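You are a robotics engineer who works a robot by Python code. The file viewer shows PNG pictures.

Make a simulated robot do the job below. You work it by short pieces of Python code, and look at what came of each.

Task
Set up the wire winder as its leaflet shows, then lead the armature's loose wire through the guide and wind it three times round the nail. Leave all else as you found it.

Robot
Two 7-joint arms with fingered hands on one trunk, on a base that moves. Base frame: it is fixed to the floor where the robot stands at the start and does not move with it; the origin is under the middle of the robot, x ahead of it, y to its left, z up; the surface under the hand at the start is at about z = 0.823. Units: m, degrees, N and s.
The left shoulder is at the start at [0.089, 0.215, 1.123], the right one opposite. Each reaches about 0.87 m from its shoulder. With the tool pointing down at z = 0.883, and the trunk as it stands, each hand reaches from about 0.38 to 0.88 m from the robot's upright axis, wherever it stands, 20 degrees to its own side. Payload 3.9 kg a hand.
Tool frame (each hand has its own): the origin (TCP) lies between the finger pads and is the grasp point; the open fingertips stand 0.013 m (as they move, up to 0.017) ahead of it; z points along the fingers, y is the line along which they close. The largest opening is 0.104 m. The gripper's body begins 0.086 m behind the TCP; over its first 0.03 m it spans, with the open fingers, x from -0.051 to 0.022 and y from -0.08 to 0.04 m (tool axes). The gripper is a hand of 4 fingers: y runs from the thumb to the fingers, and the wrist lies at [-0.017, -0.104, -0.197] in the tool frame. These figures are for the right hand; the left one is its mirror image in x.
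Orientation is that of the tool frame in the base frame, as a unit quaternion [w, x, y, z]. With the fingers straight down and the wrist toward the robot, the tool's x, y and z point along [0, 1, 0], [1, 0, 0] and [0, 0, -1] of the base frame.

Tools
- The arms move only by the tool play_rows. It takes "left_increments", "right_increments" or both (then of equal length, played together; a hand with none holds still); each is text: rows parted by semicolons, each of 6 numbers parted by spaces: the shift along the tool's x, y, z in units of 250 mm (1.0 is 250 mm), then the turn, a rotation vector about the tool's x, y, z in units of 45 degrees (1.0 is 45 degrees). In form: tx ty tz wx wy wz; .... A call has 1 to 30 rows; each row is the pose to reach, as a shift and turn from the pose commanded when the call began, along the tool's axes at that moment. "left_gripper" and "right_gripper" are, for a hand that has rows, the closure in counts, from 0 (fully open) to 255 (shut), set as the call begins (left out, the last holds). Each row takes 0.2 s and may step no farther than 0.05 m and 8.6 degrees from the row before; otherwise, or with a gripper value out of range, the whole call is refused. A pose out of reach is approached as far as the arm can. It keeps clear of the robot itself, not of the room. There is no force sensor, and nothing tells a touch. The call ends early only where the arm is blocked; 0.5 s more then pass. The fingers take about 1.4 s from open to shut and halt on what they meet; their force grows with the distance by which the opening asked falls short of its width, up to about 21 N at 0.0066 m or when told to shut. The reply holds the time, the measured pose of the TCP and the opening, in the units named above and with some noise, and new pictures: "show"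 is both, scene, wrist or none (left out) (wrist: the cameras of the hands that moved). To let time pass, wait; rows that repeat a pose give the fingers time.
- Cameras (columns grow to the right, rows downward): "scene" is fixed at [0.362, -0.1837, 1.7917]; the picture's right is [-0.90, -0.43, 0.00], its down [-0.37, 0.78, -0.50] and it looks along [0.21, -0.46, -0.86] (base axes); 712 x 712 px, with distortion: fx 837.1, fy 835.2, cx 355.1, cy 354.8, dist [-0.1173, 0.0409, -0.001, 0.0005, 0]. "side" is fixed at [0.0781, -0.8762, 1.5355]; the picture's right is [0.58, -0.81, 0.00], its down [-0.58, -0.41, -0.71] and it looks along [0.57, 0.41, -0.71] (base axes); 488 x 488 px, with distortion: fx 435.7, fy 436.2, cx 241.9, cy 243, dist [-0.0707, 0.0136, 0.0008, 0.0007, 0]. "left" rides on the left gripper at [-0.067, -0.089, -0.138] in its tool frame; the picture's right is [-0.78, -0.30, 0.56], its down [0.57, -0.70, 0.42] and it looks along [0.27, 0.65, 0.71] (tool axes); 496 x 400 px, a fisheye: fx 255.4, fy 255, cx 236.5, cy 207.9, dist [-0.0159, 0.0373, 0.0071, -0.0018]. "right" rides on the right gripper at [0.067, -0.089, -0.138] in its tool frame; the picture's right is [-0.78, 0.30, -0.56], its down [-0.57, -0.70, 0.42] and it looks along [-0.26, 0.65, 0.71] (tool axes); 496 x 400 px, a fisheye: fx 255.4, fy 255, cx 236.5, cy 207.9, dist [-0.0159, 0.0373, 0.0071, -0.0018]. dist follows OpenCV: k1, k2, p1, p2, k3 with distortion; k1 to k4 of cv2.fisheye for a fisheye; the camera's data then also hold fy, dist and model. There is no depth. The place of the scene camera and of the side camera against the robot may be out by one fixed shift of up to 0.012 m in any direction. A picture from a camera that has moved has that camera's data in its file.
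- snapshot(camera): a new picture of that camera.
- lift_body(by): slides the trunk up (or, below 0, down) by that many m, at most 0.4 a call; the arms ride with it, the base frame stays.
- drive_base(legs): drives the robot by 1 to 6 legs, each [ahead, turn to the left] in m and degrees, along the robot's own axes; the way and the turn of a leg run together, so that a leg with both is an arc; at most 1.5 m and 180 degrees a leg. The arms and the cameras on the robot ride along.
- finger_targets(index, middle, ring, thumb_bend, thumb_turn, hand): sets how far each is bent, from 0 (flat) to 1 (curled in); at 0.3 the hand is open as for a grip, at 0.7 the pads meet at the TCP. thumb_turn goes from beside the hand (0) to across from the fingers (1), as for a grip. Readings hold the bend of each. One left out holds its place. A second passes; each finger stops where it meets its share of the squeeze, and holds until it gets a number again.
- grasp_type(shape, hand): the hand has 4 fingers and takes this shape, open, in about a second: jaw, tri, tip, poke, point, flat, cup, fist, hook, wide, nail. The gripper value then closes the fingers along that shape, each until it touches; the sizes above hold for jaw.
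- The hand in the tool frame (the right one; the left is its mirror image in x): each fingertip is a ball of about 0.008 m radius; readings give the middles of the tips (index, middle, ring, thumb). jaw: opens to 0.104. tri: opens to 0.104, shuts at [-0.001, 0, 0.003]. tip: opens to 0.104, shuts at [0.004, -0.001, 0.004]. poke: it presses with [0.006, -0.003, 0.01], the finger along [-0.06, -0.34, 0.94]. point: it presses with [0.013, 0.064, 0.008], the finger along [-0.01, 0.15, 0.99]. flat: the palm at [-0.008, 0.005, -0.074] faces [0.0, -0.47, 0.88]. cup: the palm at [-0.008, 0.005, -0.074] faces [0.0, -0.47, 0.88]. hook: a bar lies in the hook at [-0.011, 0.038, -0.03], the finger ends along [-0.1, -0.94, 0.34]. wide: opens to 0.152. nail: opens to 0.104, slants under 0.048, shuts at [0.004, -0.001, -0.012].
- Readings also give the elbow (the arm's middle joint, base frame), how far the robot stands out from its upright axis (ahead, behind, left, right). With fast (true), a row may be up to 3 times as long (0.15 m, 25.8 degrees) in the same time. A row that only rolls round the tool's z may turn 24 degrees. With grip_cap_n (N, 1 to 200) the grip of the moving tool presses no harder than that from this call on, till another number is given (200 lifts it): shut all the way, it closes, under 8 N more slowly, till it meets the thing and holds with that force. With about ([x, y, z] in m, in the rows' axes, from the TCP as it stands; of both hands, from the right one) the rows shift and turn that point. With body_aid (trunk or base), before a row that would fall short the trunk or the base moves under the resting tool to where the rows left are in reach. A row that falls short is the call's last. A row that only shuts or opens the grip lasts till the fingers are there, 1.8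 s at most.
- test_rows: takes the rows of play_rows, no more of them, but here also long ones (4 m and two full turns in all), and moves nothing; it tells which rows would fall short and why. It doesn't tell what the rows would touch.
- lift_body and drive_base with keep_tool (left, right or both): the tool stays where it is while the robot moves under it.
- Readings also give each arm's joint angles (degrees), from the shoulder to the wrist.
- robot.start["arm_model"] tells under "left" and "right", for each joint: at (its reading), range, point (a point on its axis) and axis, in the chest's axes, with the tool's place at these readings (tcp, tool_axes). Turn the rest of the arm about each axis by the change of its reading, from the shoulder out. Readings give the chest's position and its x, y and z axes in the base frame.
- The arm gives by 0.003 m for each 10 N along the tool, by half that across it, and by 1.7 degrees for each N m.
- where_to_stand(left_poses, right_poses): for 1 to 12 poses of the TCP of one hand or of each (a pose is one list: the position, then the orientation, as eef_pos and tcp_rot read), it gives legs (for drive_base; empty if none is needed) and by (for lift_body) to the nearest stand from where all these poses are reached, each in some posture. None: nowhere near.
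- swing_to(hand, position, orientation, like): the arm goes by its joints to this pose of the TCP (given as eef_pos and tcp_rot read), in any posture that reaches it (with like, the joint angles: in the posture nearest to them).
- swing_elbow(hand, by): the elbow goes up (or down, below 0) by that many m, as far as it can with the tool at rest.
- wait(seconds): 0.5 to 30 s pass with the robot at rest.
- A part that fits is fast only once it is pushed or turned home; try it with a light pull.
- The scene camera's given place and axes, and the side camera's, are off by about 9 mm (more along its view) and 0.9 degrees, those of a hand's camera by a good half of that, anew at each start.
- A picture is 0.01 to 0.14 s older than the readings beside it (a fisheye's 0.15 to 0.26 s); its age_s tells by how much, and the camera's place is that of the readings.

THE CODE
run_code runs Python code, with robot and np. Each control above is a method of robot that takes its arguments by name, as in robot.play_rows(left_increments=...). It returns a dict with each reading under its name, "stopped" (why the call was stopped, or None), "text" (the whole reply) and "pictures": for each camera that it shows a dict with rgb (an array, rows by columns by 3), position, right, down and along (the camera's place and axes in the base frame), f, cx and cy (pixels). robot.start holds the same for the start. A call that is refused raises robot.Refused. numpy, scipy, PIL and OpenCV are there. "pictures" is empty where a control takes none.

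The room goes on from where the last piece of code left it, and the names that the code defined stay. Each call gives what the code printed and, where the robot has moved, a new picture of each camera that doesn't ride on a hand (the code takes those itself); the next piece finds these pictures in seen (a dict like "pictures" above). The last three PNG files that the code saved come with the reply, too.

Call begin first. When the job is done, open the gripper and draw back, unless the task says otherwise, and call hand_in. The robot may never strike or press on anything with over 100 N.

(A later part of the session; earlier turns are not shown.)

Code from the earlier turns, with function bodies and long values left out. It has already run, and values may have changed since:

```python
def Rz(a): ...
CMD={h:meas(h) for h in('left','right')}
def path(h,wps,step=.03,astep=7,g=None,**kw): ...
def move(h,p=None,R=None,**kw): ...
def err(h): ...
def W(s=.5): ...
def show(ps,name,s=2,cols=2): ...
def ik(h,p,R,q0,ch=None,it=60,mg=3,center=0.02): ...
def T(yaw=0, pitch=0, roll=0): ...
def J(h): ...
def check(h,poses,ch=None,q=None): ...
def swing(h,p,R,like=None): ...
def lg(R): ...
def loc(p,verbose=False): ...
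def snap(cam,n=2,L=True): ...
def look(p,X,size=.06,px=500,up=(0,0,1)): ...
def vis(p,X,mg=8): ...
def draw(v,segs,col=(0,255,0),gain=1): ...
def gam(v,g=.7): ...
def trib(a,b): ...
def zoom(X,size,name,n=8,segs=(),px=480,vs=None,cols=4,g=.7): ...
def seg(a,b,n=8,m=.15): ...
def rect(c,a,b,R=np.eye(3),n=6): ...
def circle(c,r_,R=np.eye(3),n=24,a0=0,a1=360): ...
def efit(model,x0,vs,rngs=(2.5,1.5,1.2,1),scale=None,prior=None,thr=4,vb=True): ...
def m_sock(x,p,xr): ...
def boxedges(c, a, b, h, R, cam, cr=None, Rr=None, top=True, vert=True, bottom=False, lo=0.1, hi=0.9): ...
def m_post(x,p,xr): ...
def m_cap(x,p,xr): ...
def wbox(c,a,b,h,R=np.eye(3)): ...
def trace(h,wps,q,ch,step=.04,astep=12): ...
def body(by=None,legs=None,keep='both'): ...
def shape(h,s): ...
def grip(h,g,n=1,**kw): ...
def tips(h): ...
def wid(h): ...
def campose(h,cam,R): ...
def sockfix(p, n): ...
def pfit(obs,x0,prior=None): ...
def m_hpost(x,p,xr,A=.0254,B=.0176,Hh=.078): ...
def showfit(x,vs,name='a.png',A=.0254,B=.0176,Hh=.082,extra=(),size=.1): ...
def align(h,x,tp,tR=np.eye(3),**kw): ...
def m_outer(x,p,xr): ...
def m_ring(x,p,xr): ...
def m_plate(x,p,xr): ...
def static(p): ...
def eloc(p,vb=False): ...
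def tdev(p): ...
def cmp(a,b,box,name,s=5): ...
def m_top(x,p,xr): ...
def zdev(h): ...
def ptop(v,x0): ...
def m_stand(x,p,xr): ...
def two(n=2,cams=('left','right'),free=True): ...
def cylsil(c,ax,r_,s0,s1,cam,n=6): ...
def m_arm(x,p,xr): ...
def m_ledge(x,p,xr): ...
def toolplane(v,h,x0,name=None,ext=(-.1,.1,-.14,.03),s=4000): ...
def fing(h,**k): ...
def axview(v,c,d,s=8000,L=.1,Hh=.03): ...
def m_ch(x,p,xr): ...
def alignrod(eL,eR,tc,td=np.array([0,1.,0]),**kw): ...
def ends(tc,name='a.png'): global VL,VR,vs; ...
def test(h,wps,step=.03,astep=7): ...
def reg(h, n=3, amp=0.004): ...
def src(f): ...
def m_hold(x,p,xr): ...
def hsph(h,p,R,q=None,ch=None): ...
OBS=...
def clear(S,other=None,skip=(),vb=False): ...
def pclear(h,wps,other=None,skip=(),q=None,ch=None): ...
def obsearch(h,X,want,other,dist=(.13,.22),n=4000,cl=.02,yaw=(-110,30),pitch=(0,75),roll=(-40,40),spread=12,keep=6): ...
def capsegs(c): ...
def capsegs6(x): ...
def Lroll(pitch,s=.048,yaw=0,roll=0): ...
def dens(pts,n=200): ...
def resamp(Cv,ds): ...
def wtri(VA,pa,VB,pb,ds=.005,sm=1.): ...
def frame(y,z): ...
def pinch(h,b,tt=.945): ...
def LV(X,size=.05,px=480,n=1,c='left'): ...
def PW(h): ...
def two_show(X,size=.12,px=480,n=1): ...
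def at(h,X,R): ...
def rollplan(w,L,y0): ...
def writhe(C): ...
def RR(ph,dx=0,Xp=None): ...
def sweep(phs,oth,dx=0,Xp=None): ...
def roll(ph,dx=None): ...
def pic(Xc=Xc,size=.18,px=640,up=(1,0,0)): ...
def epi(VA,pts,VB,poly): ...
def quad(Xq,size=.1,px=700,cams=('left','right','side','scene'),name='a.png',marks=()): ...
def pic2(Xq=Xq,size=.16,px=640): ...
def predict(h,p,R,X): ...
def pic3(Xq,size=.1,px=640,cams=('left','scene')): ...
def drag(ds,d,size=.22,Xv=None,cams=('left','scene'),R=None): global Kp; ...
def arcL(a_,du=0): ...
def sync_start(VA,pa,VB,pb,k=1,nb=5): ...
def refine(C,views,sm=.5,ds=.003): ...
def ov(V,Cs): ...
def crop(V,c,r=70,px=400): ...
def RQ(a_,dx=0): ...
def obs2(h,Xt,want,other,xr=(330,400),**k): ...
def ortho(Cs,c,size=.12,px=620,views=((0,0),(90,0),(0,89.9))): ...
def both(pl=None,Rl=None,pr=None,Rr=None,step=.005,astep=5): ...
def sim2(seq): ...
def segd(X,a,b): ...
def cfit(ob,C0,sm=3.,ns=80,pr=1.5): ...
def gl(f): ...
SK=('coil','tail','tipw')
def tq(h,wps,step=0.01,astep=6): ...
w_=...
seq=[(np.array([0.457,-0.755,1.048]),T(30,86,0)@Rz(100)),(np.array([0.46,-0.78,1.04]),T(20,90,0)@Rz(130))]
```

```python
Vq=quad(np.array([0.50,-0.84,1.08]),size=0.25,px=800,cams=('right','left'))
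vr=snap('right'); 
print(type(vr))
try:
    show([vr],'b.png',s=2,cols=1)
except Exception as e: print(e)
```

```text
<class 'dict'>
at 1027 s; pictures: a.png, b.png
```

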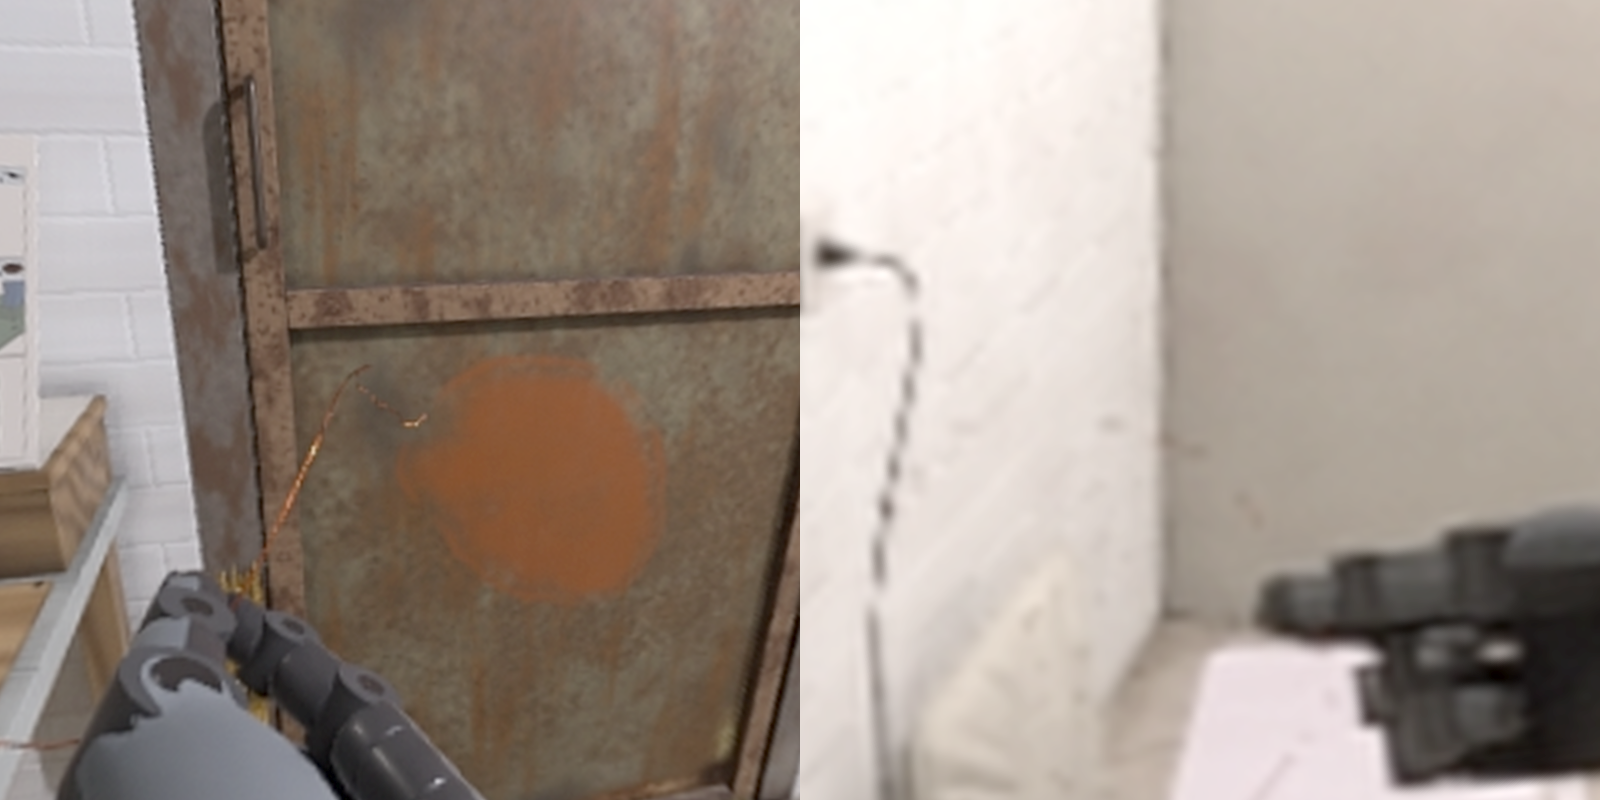

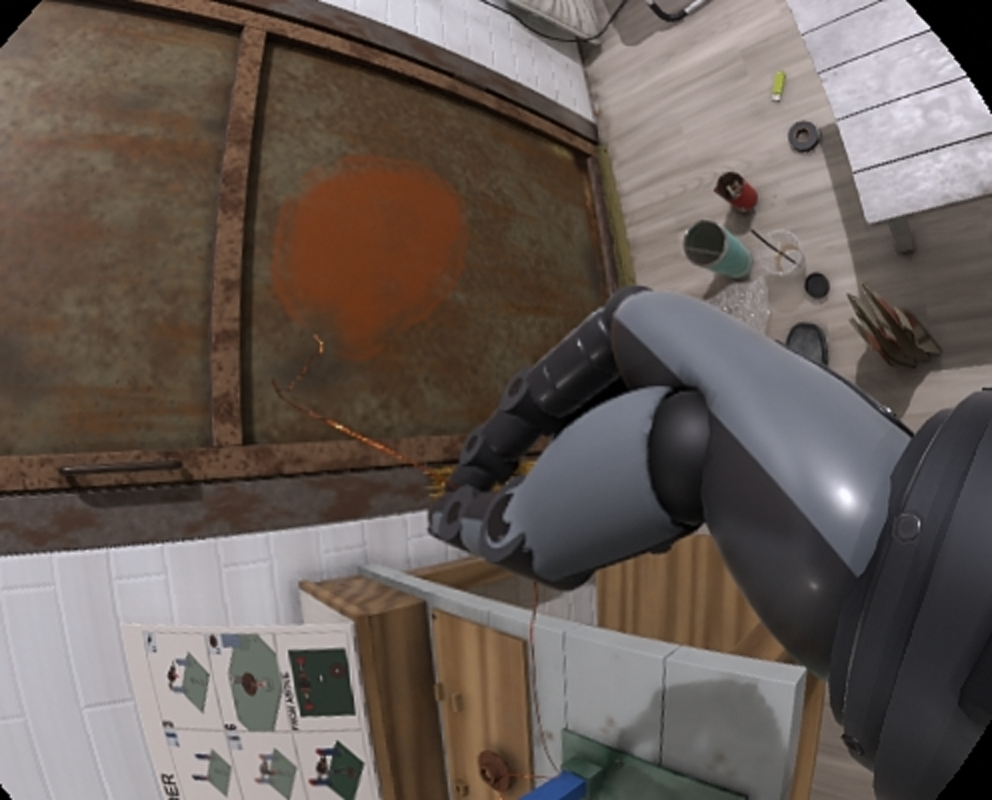

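```python
seq=[(np.array([0.46,-0.795,0.99]),T(22,92,0)@Rz(132)),(np.array([0.46,-0.805,0.93]),T(25,95,0)@Rz(135))]
w_=[at('right',*s) for s in seq]
print(check('right',w_),tq('right',w_))
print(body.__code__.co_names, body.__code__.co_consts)
```

```text
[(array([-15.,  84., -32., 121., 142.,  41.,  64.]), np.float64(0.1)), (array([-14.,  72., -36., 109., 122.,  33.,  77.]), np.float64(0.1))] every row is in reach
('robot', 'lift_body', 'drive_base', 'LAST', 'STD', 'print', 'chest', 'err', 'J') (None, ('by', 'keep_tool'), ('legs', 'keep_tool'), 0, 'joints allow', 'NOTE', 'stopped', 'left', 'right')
at 1027 s; pictures: scene, side
```

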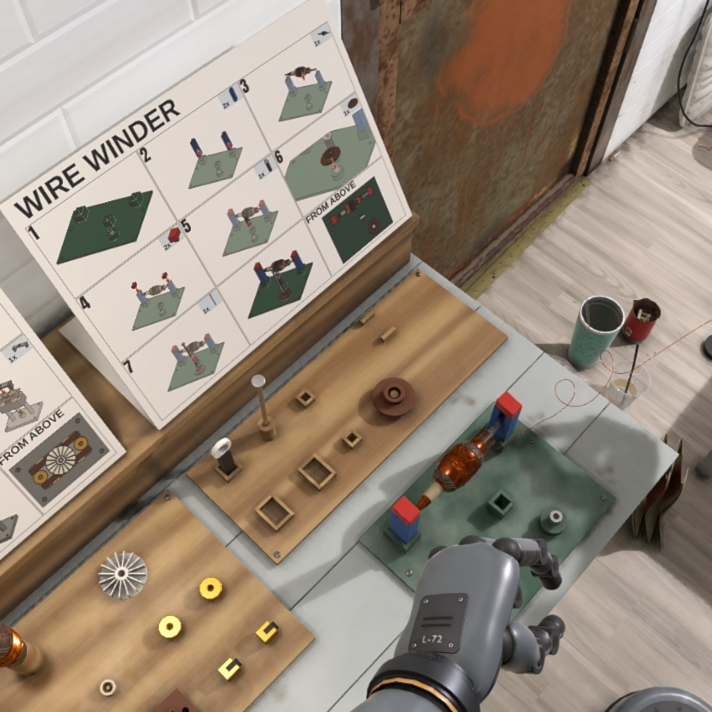

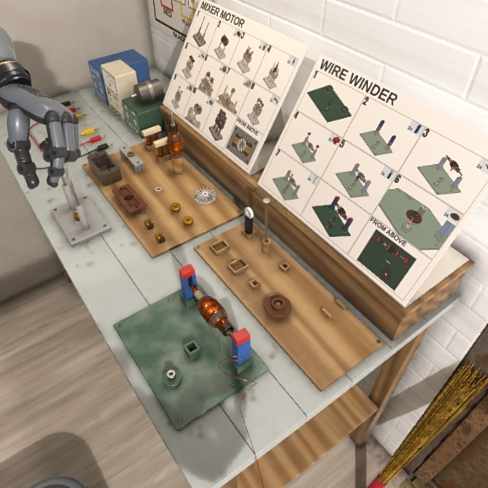

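```python
seq=[(np.array([0.46,-0.795,0.99]),T(20,92,0)@Rz(140)),(np.array([0.46,-0.805,0.93]),T(15,95,0)@Rz(160))]
w_=[at('right',*s) for s in seq]
print(check('right',w_),tq('right',w_))
if 'every' in tq('right',w_):
    path('right',w_,step=0.008,astep=4)
Vq=quad(np.array([0.50,-0.68,0.93]),size=0.36,px=800)
```

```text
[(array([ -4.,  90., -43., 123., 147.,  42.,  74.]), np.float64(0.0)), (array([ -1.,  83., -49., 114., 139.,  32.,  97.]), np.float64(0.1))] every row is in reach
at 1031 s; pictures: scene, side, a.png
```

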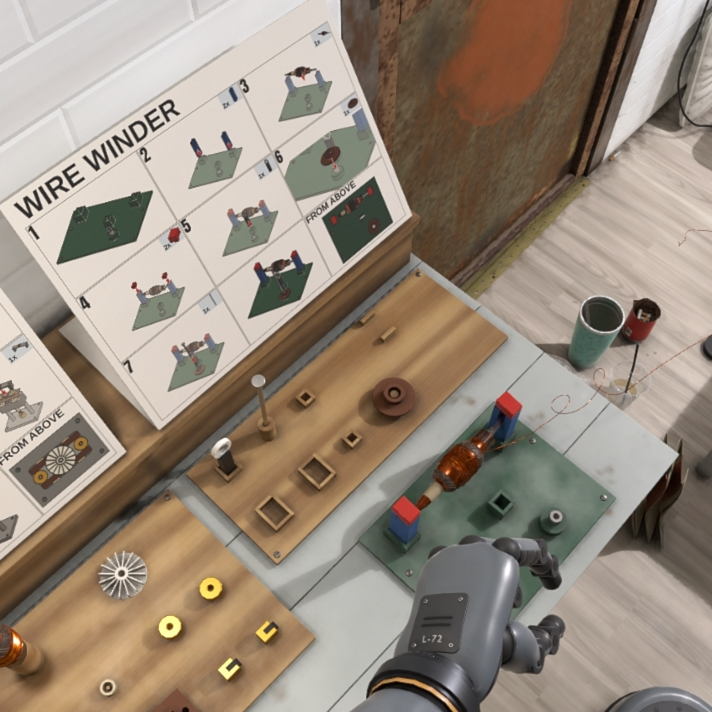

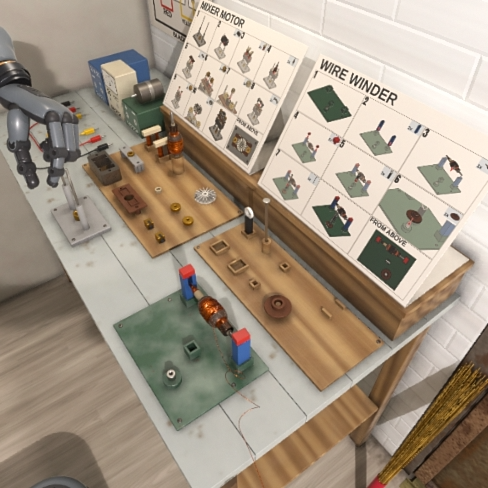

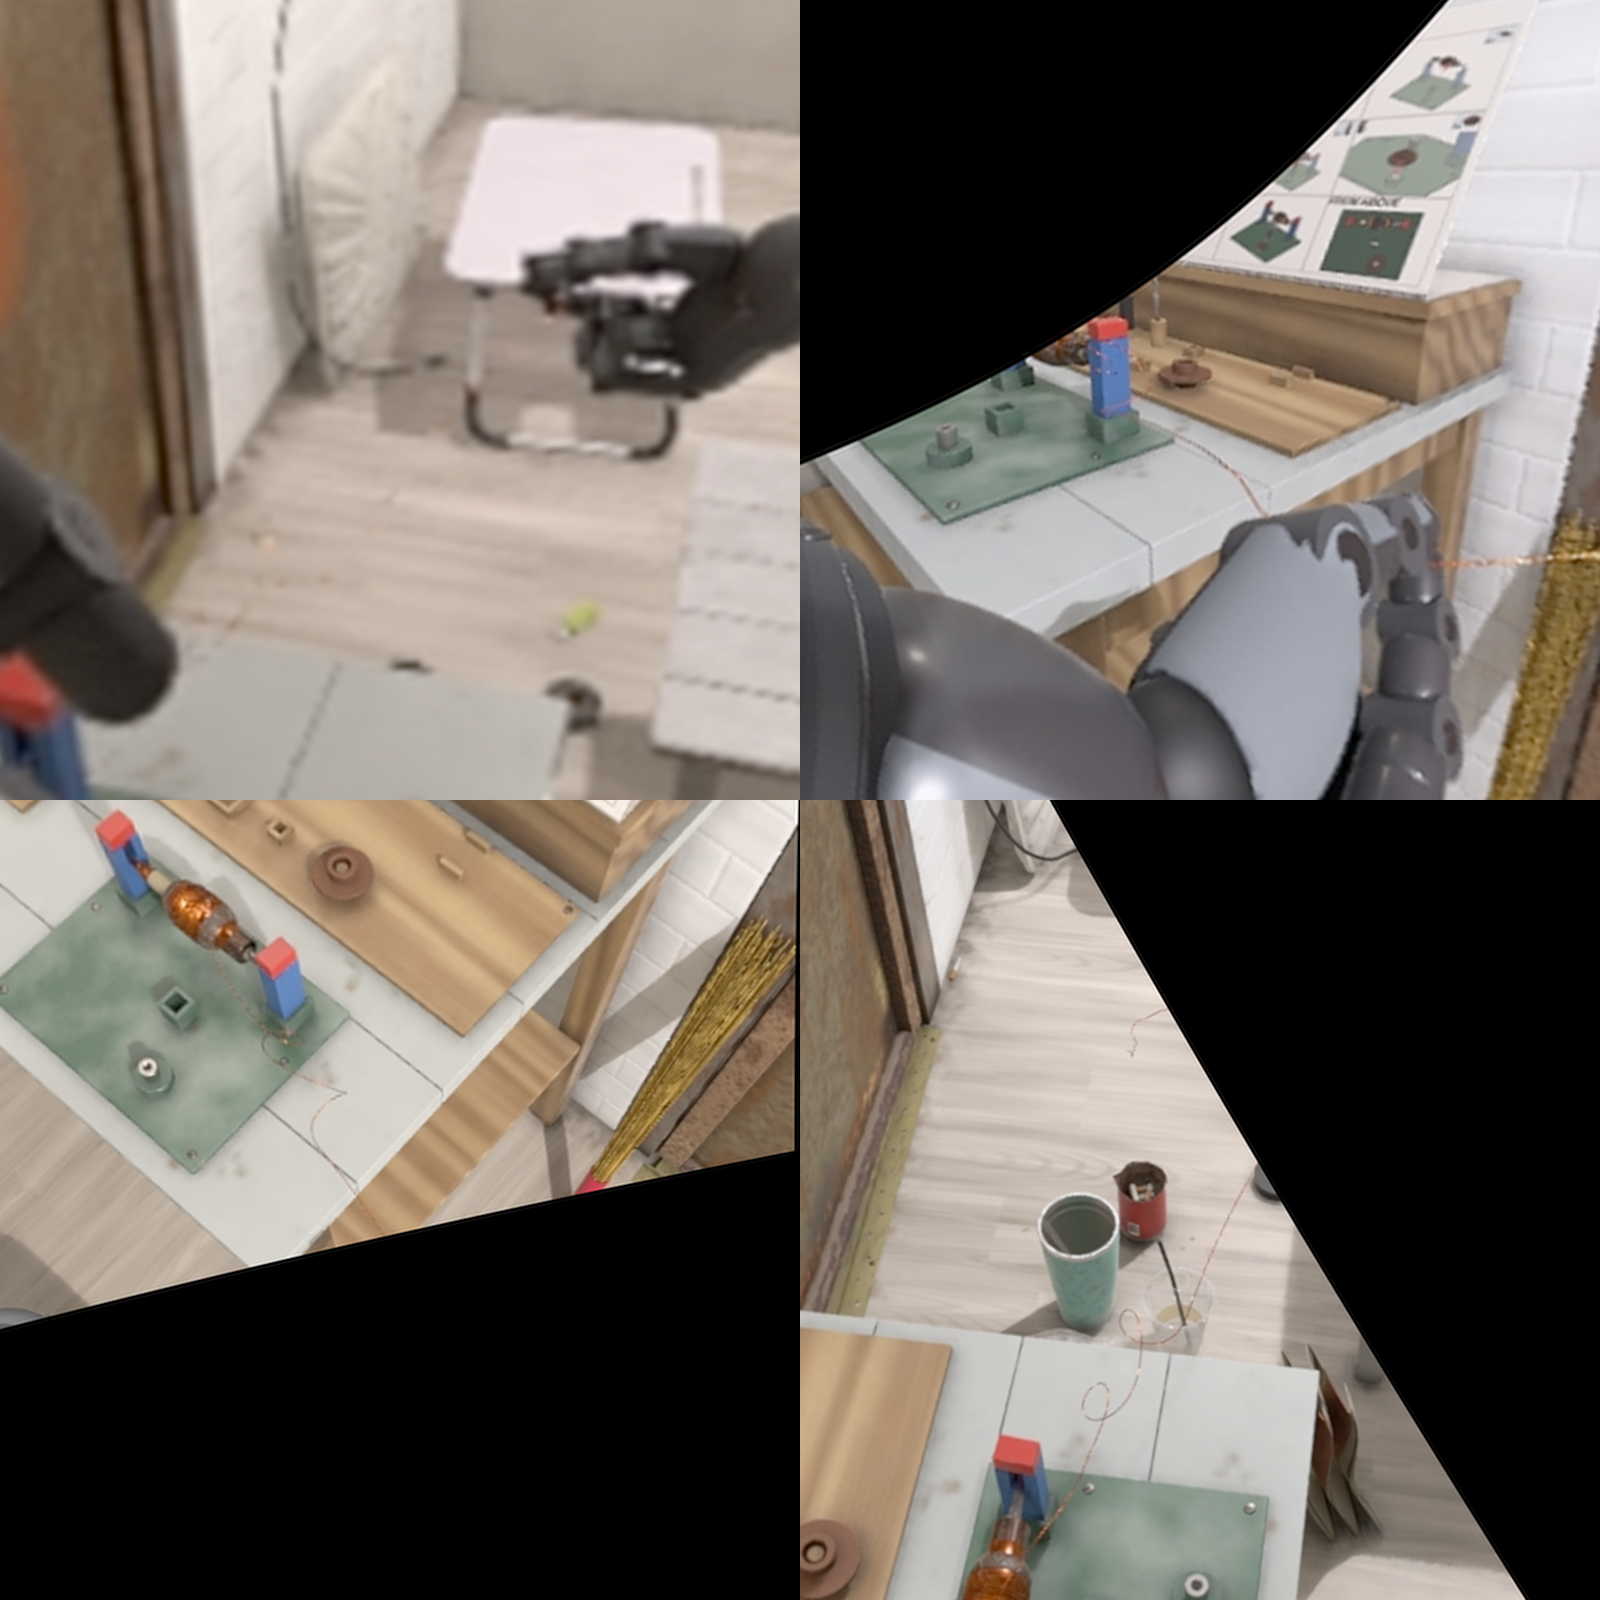

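```python
seq=[(np.array([0.472,-0.775,0.925]),T(15,95,0)@Rz(145)),(np.array([0.48,-0.745,0.92]),T(15,95,0)@Rz(130))]
w_=[at('right',*s) for s in seq]
print(tq('right',w_))
path('right',w_,step=0.006,astep=4)
Vq=quad(np.array([0.52,-0.68,0.93]),size=0.36,px=800)
```

```text
every row is in reach
at 1036 s; pictures: scene, side, a.png
```

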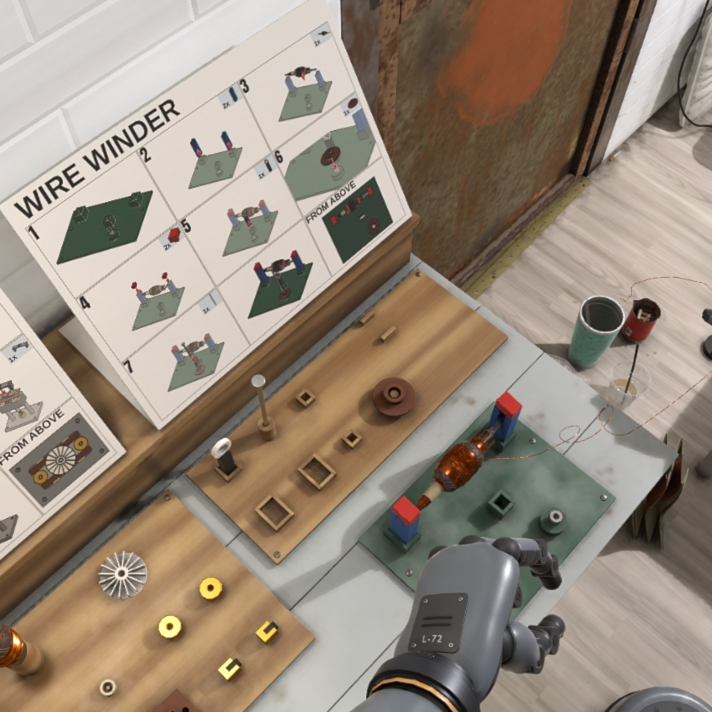

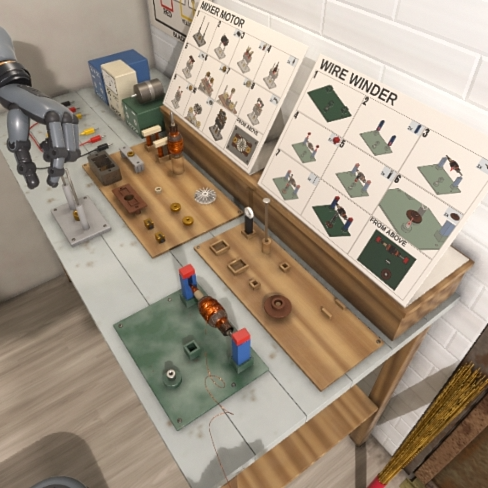

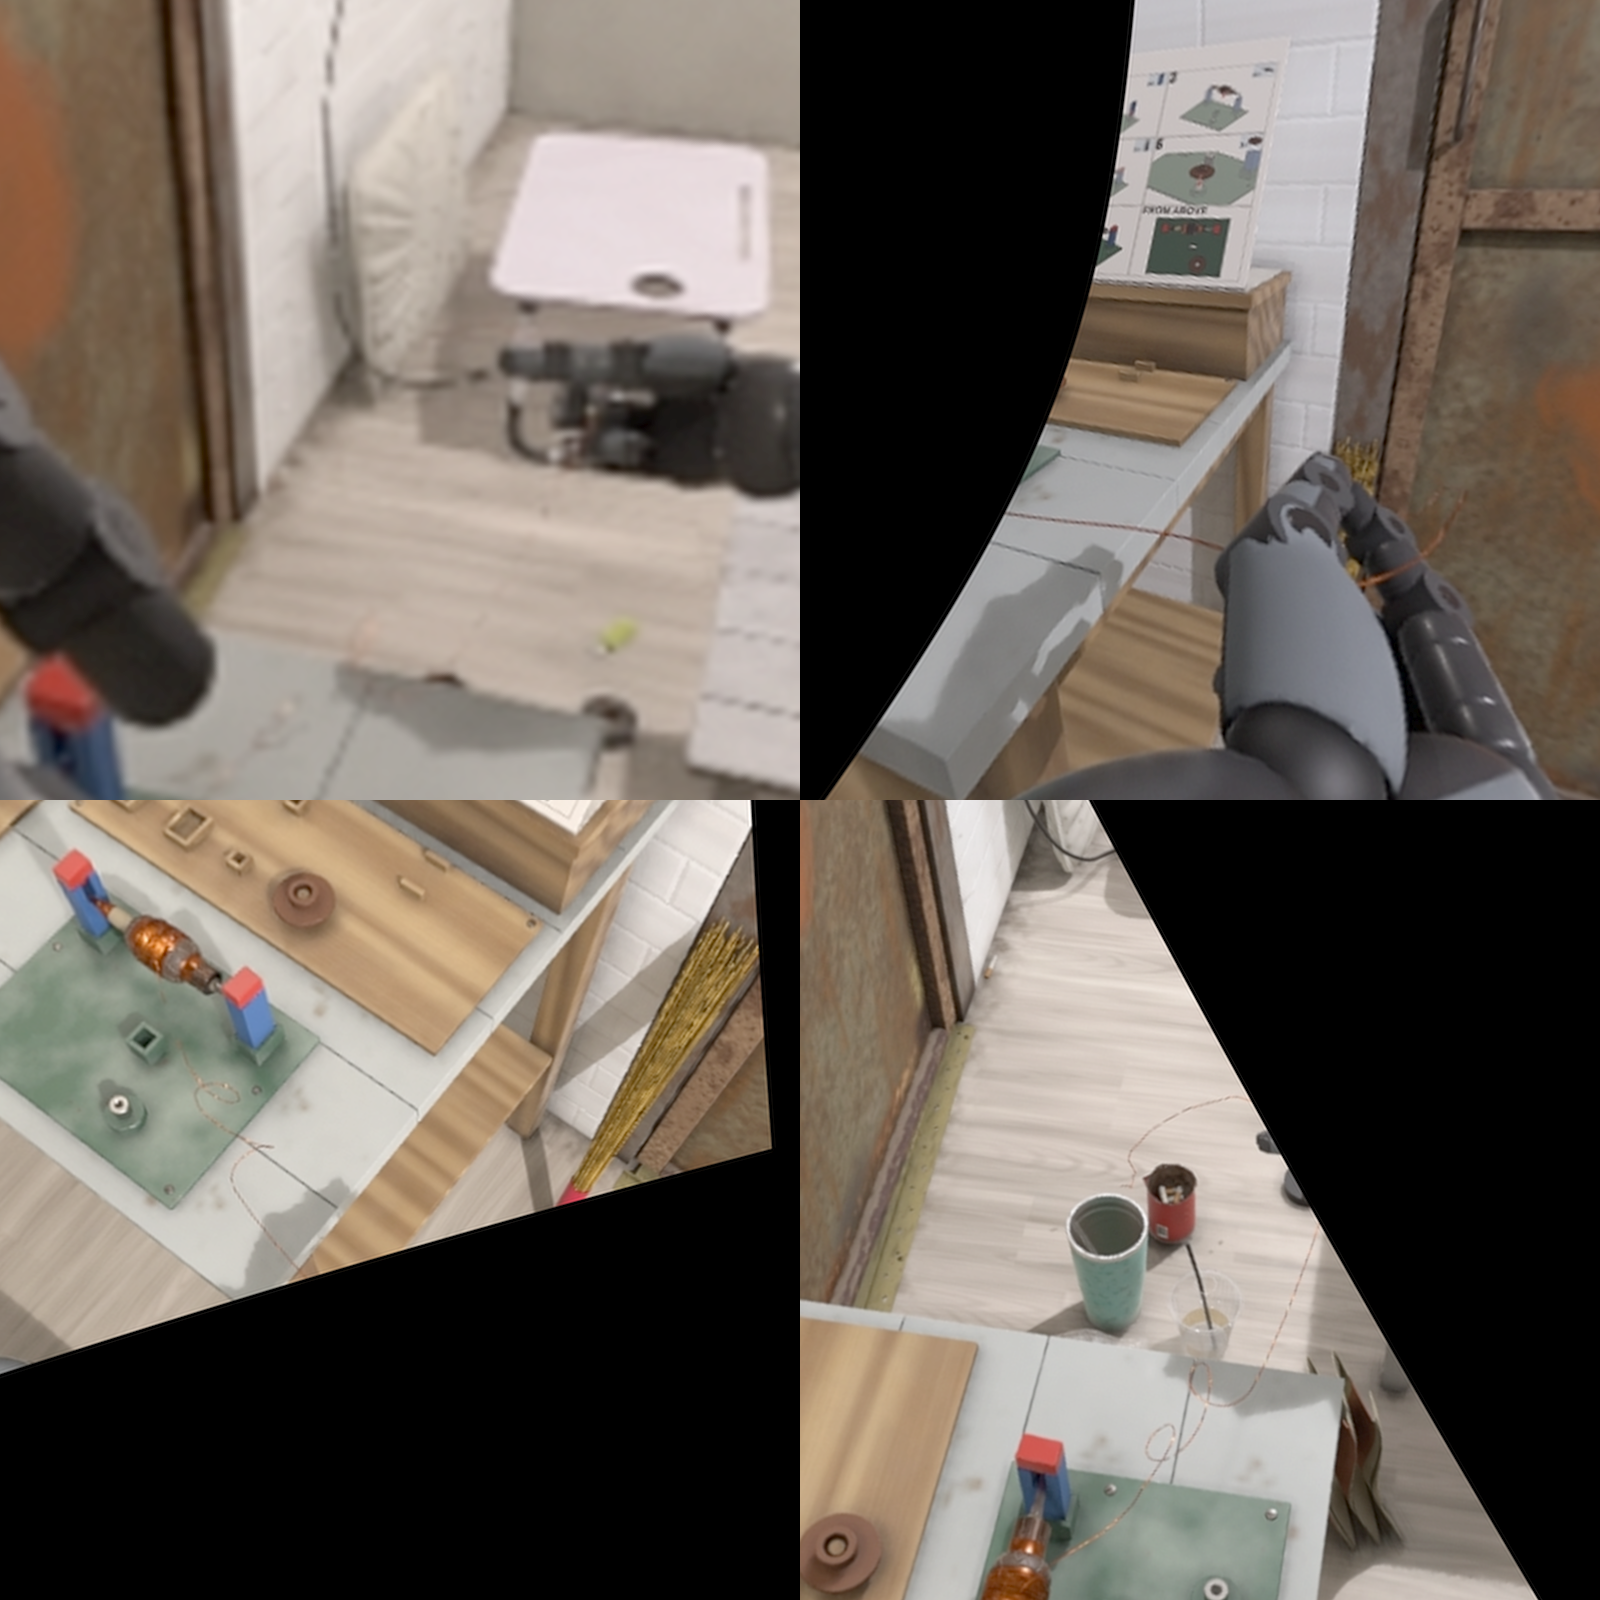

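```python
R=T(15,95,0)@Rz(120)
w_=[at('right',np.array([0.50,-0.765,0.865]),R)]
print(tq('right',w_),pclear('right',w_,skip=SK))
path('right',w_,step=0.008,astep=4)
pinch('right',.69);pinch('right',.58)
Vq=quad(np.array([0.52,-0.68,0.87]),size=0.36,px=800)
```

```text
every row is in reach (np.float64(-0.035), 'bench', 'margin', 37, 'err', np.float64(0.0), array([-11.,  39., -28.,  91., 109.,  38.,  52.]))
pinch 0.69 [0.0081 0.009  0.0043] [ 0.0065 -0.0099  0.0042] [0.69, 0.93, 0.95, 0.69, 0.97]
pinch 0.58 [0.0089 0.0238 0.0036] [ 0.0072 -0.026   0.003 ] [0.57, 0.93, 0.95, 0.57, 0.95]
at 1040 s; pictures: scene, side, a.png
```

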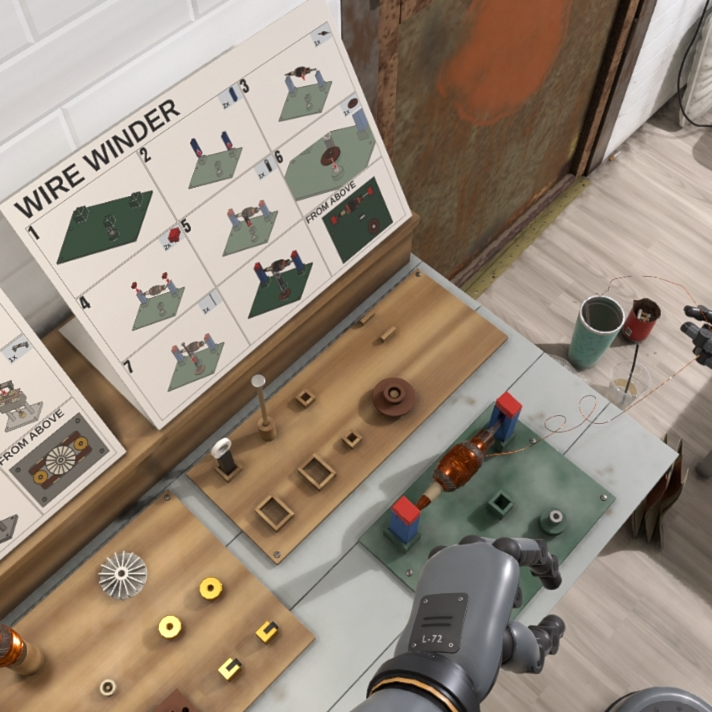

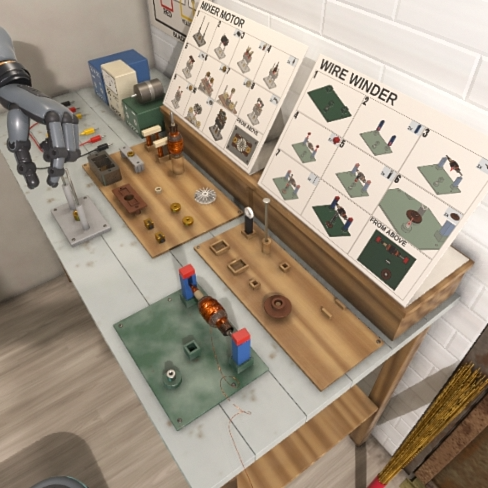

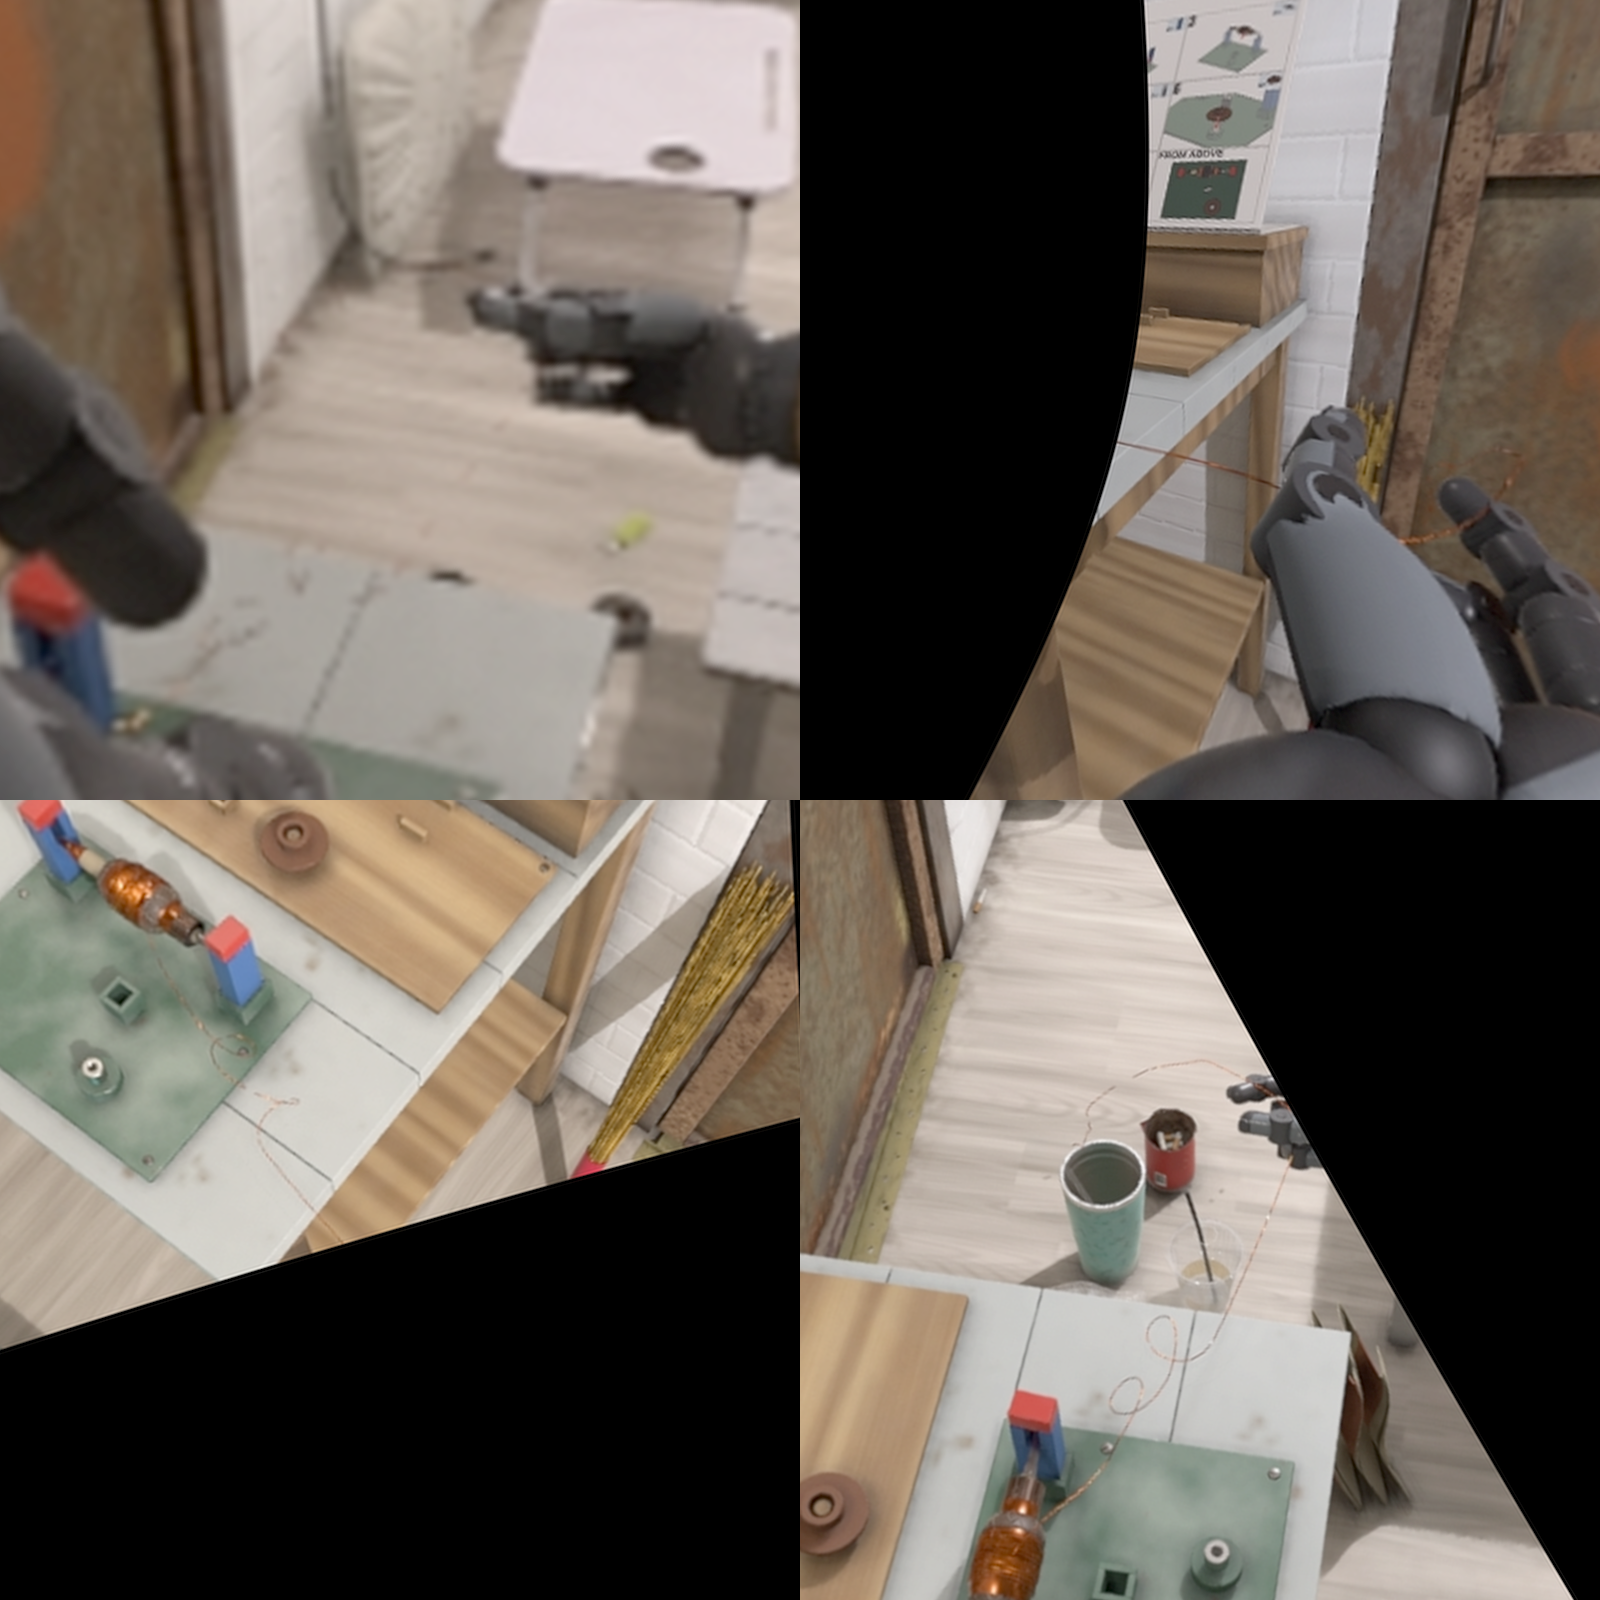

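```python
p,R=CMD['right']
w_=[(p-R[:,2]*0.05+np.array([0,0,-0.012]),R),(p-R[:,2]*0.10+np.array([0,-0.02,-0.025]),R)]
print(tq('right',w_))
path('right',w_,step=0.006)
W(1)
Vq=quad(np.array([0.52,-0.68,0.87]),size=0.36,px=800)
```

```text
every row is in reach
at 1046 s; pictures: scene, side, a.png
```

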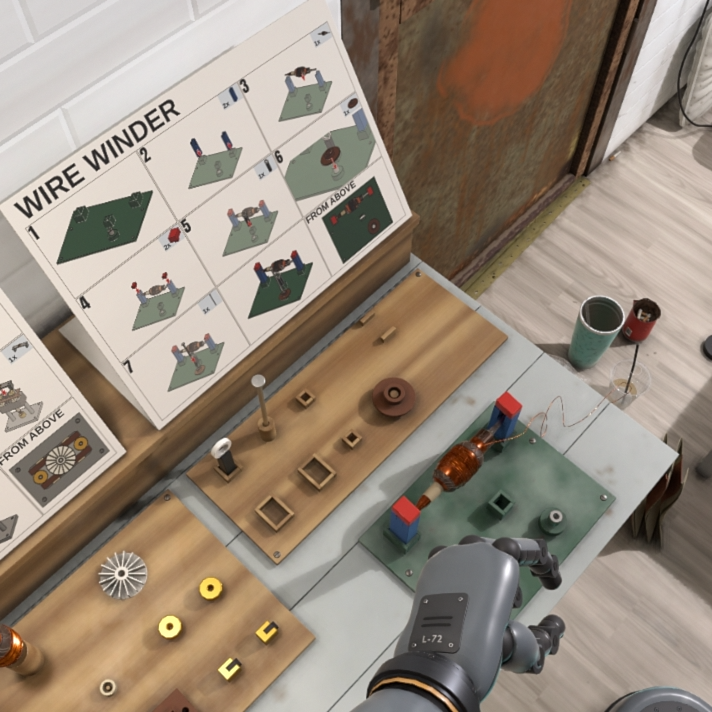

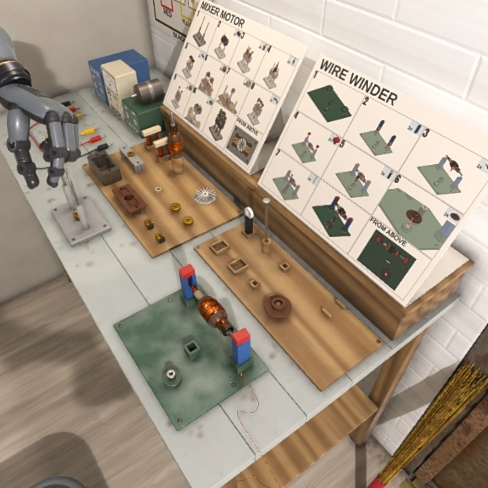

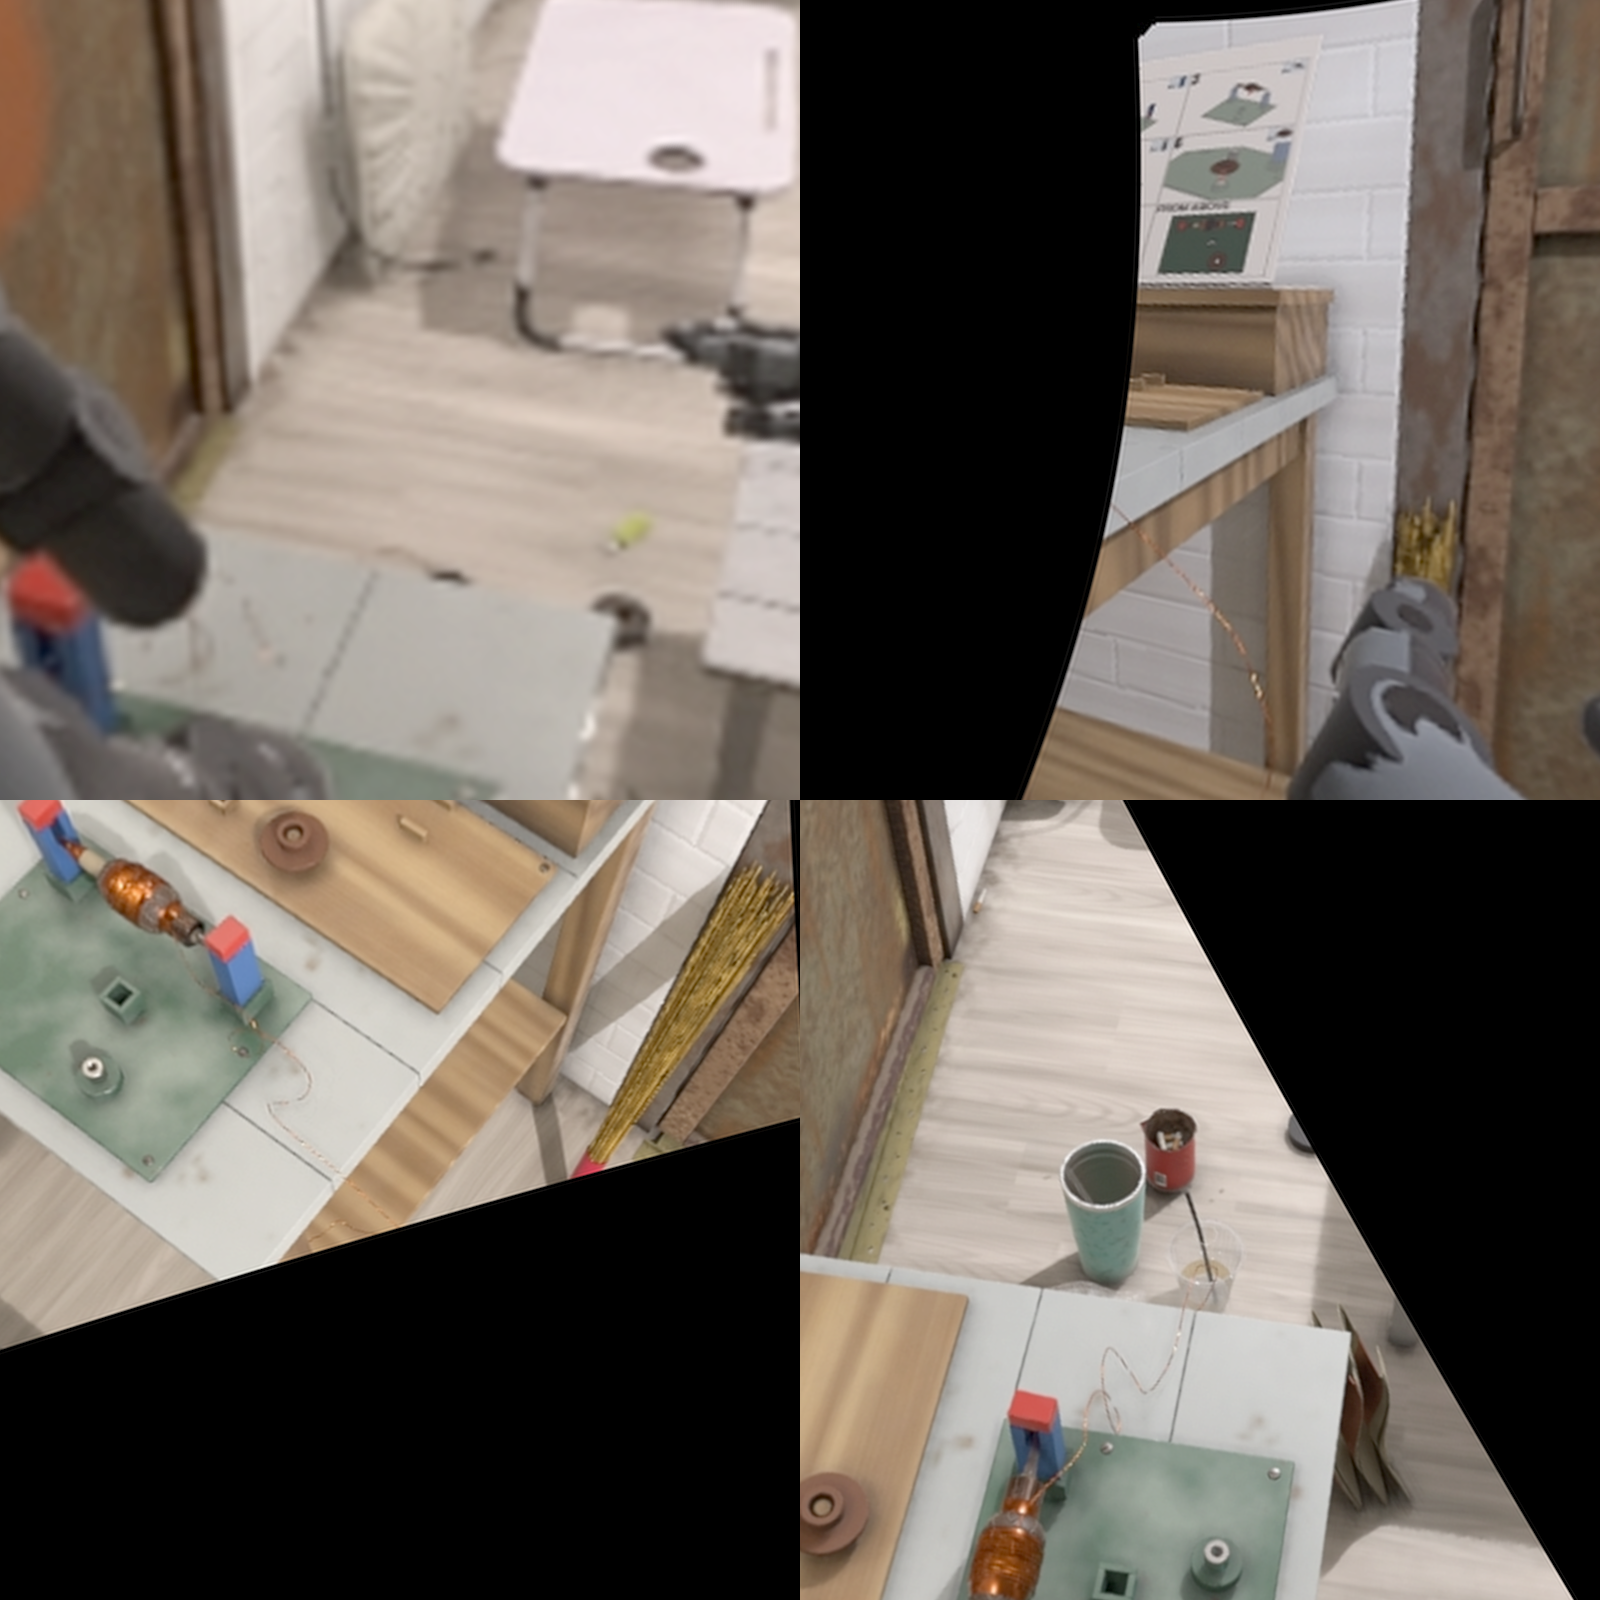

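```python
Vq=quad(np.array([0.52,-0.68,0.75]),size=0.3,px=900,cams=('right',))
```

```text
at 1046 s; pictures: a.png
```

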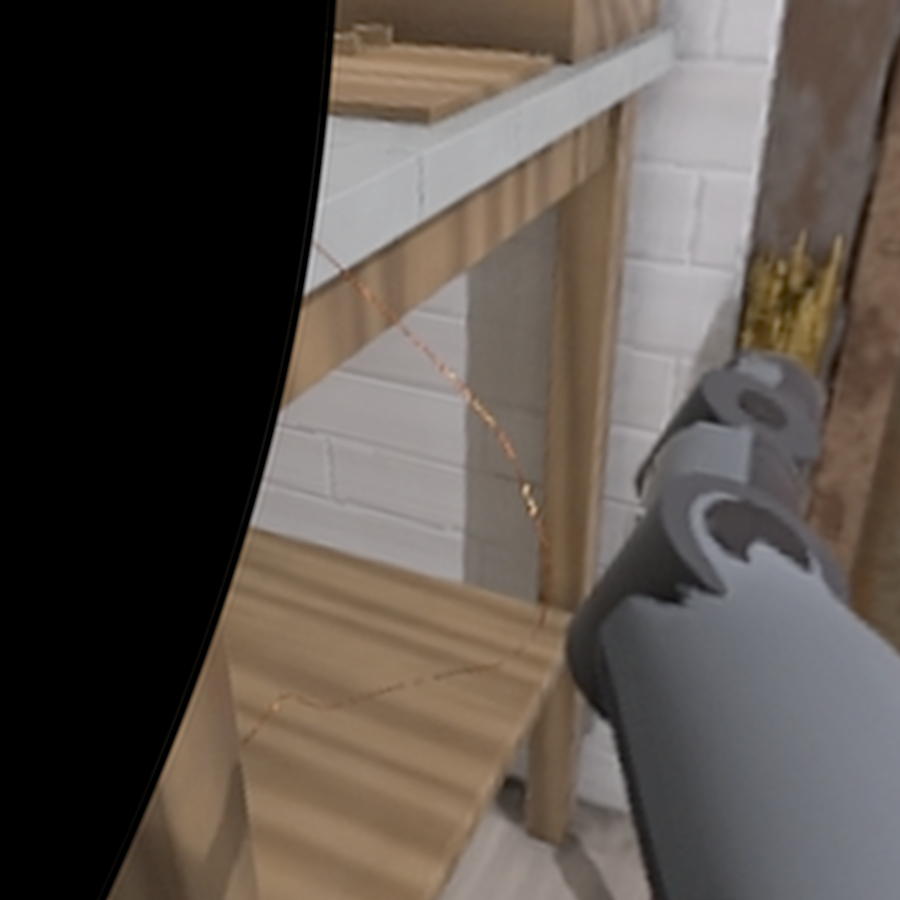

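```python
p,R=CMD['right']
w_=[(np.array([0.40,-0.82,0.95]),T(20,90,0)@Rz(110)),(np.array([0.42,-0.80,1.10]),T(30,85,0)@Rz(95))]
print(tq('right',w_,step=0.03))
path('right',w_,step=0.03)
Rt=T(50,10,0);pt_=np.array([0.50,-0.68,1.10])
q,e=ik('right',pt_,Rt,[10,50,0,100,60,-60,0],it=100);print(q,e)
swing('right',pt_,Rt,like=[float(a) for a in q])
print(J('right'),err('right'))
for k in ('coil','tail','tipw'): OBS.pop(k)
OBS['wire']=([0.57,-0.44,0.89],[0.52,-0.60,0.85],0.025)
SK=()
```

```text
every row is in reach
[  3.3155  59.1647   2.2512 120.4157  83.3017 -66.0987 -23.6486] 1.393717603334617e-05
[3.2, 59.0, 2.0, 120.3, 83.1, -65.8, -23.9] (array([-0.3,  0.7,  0.2]), array([ 0.11, -0.15,  0.05]))
at 1052 s; pictures: scene, side
```

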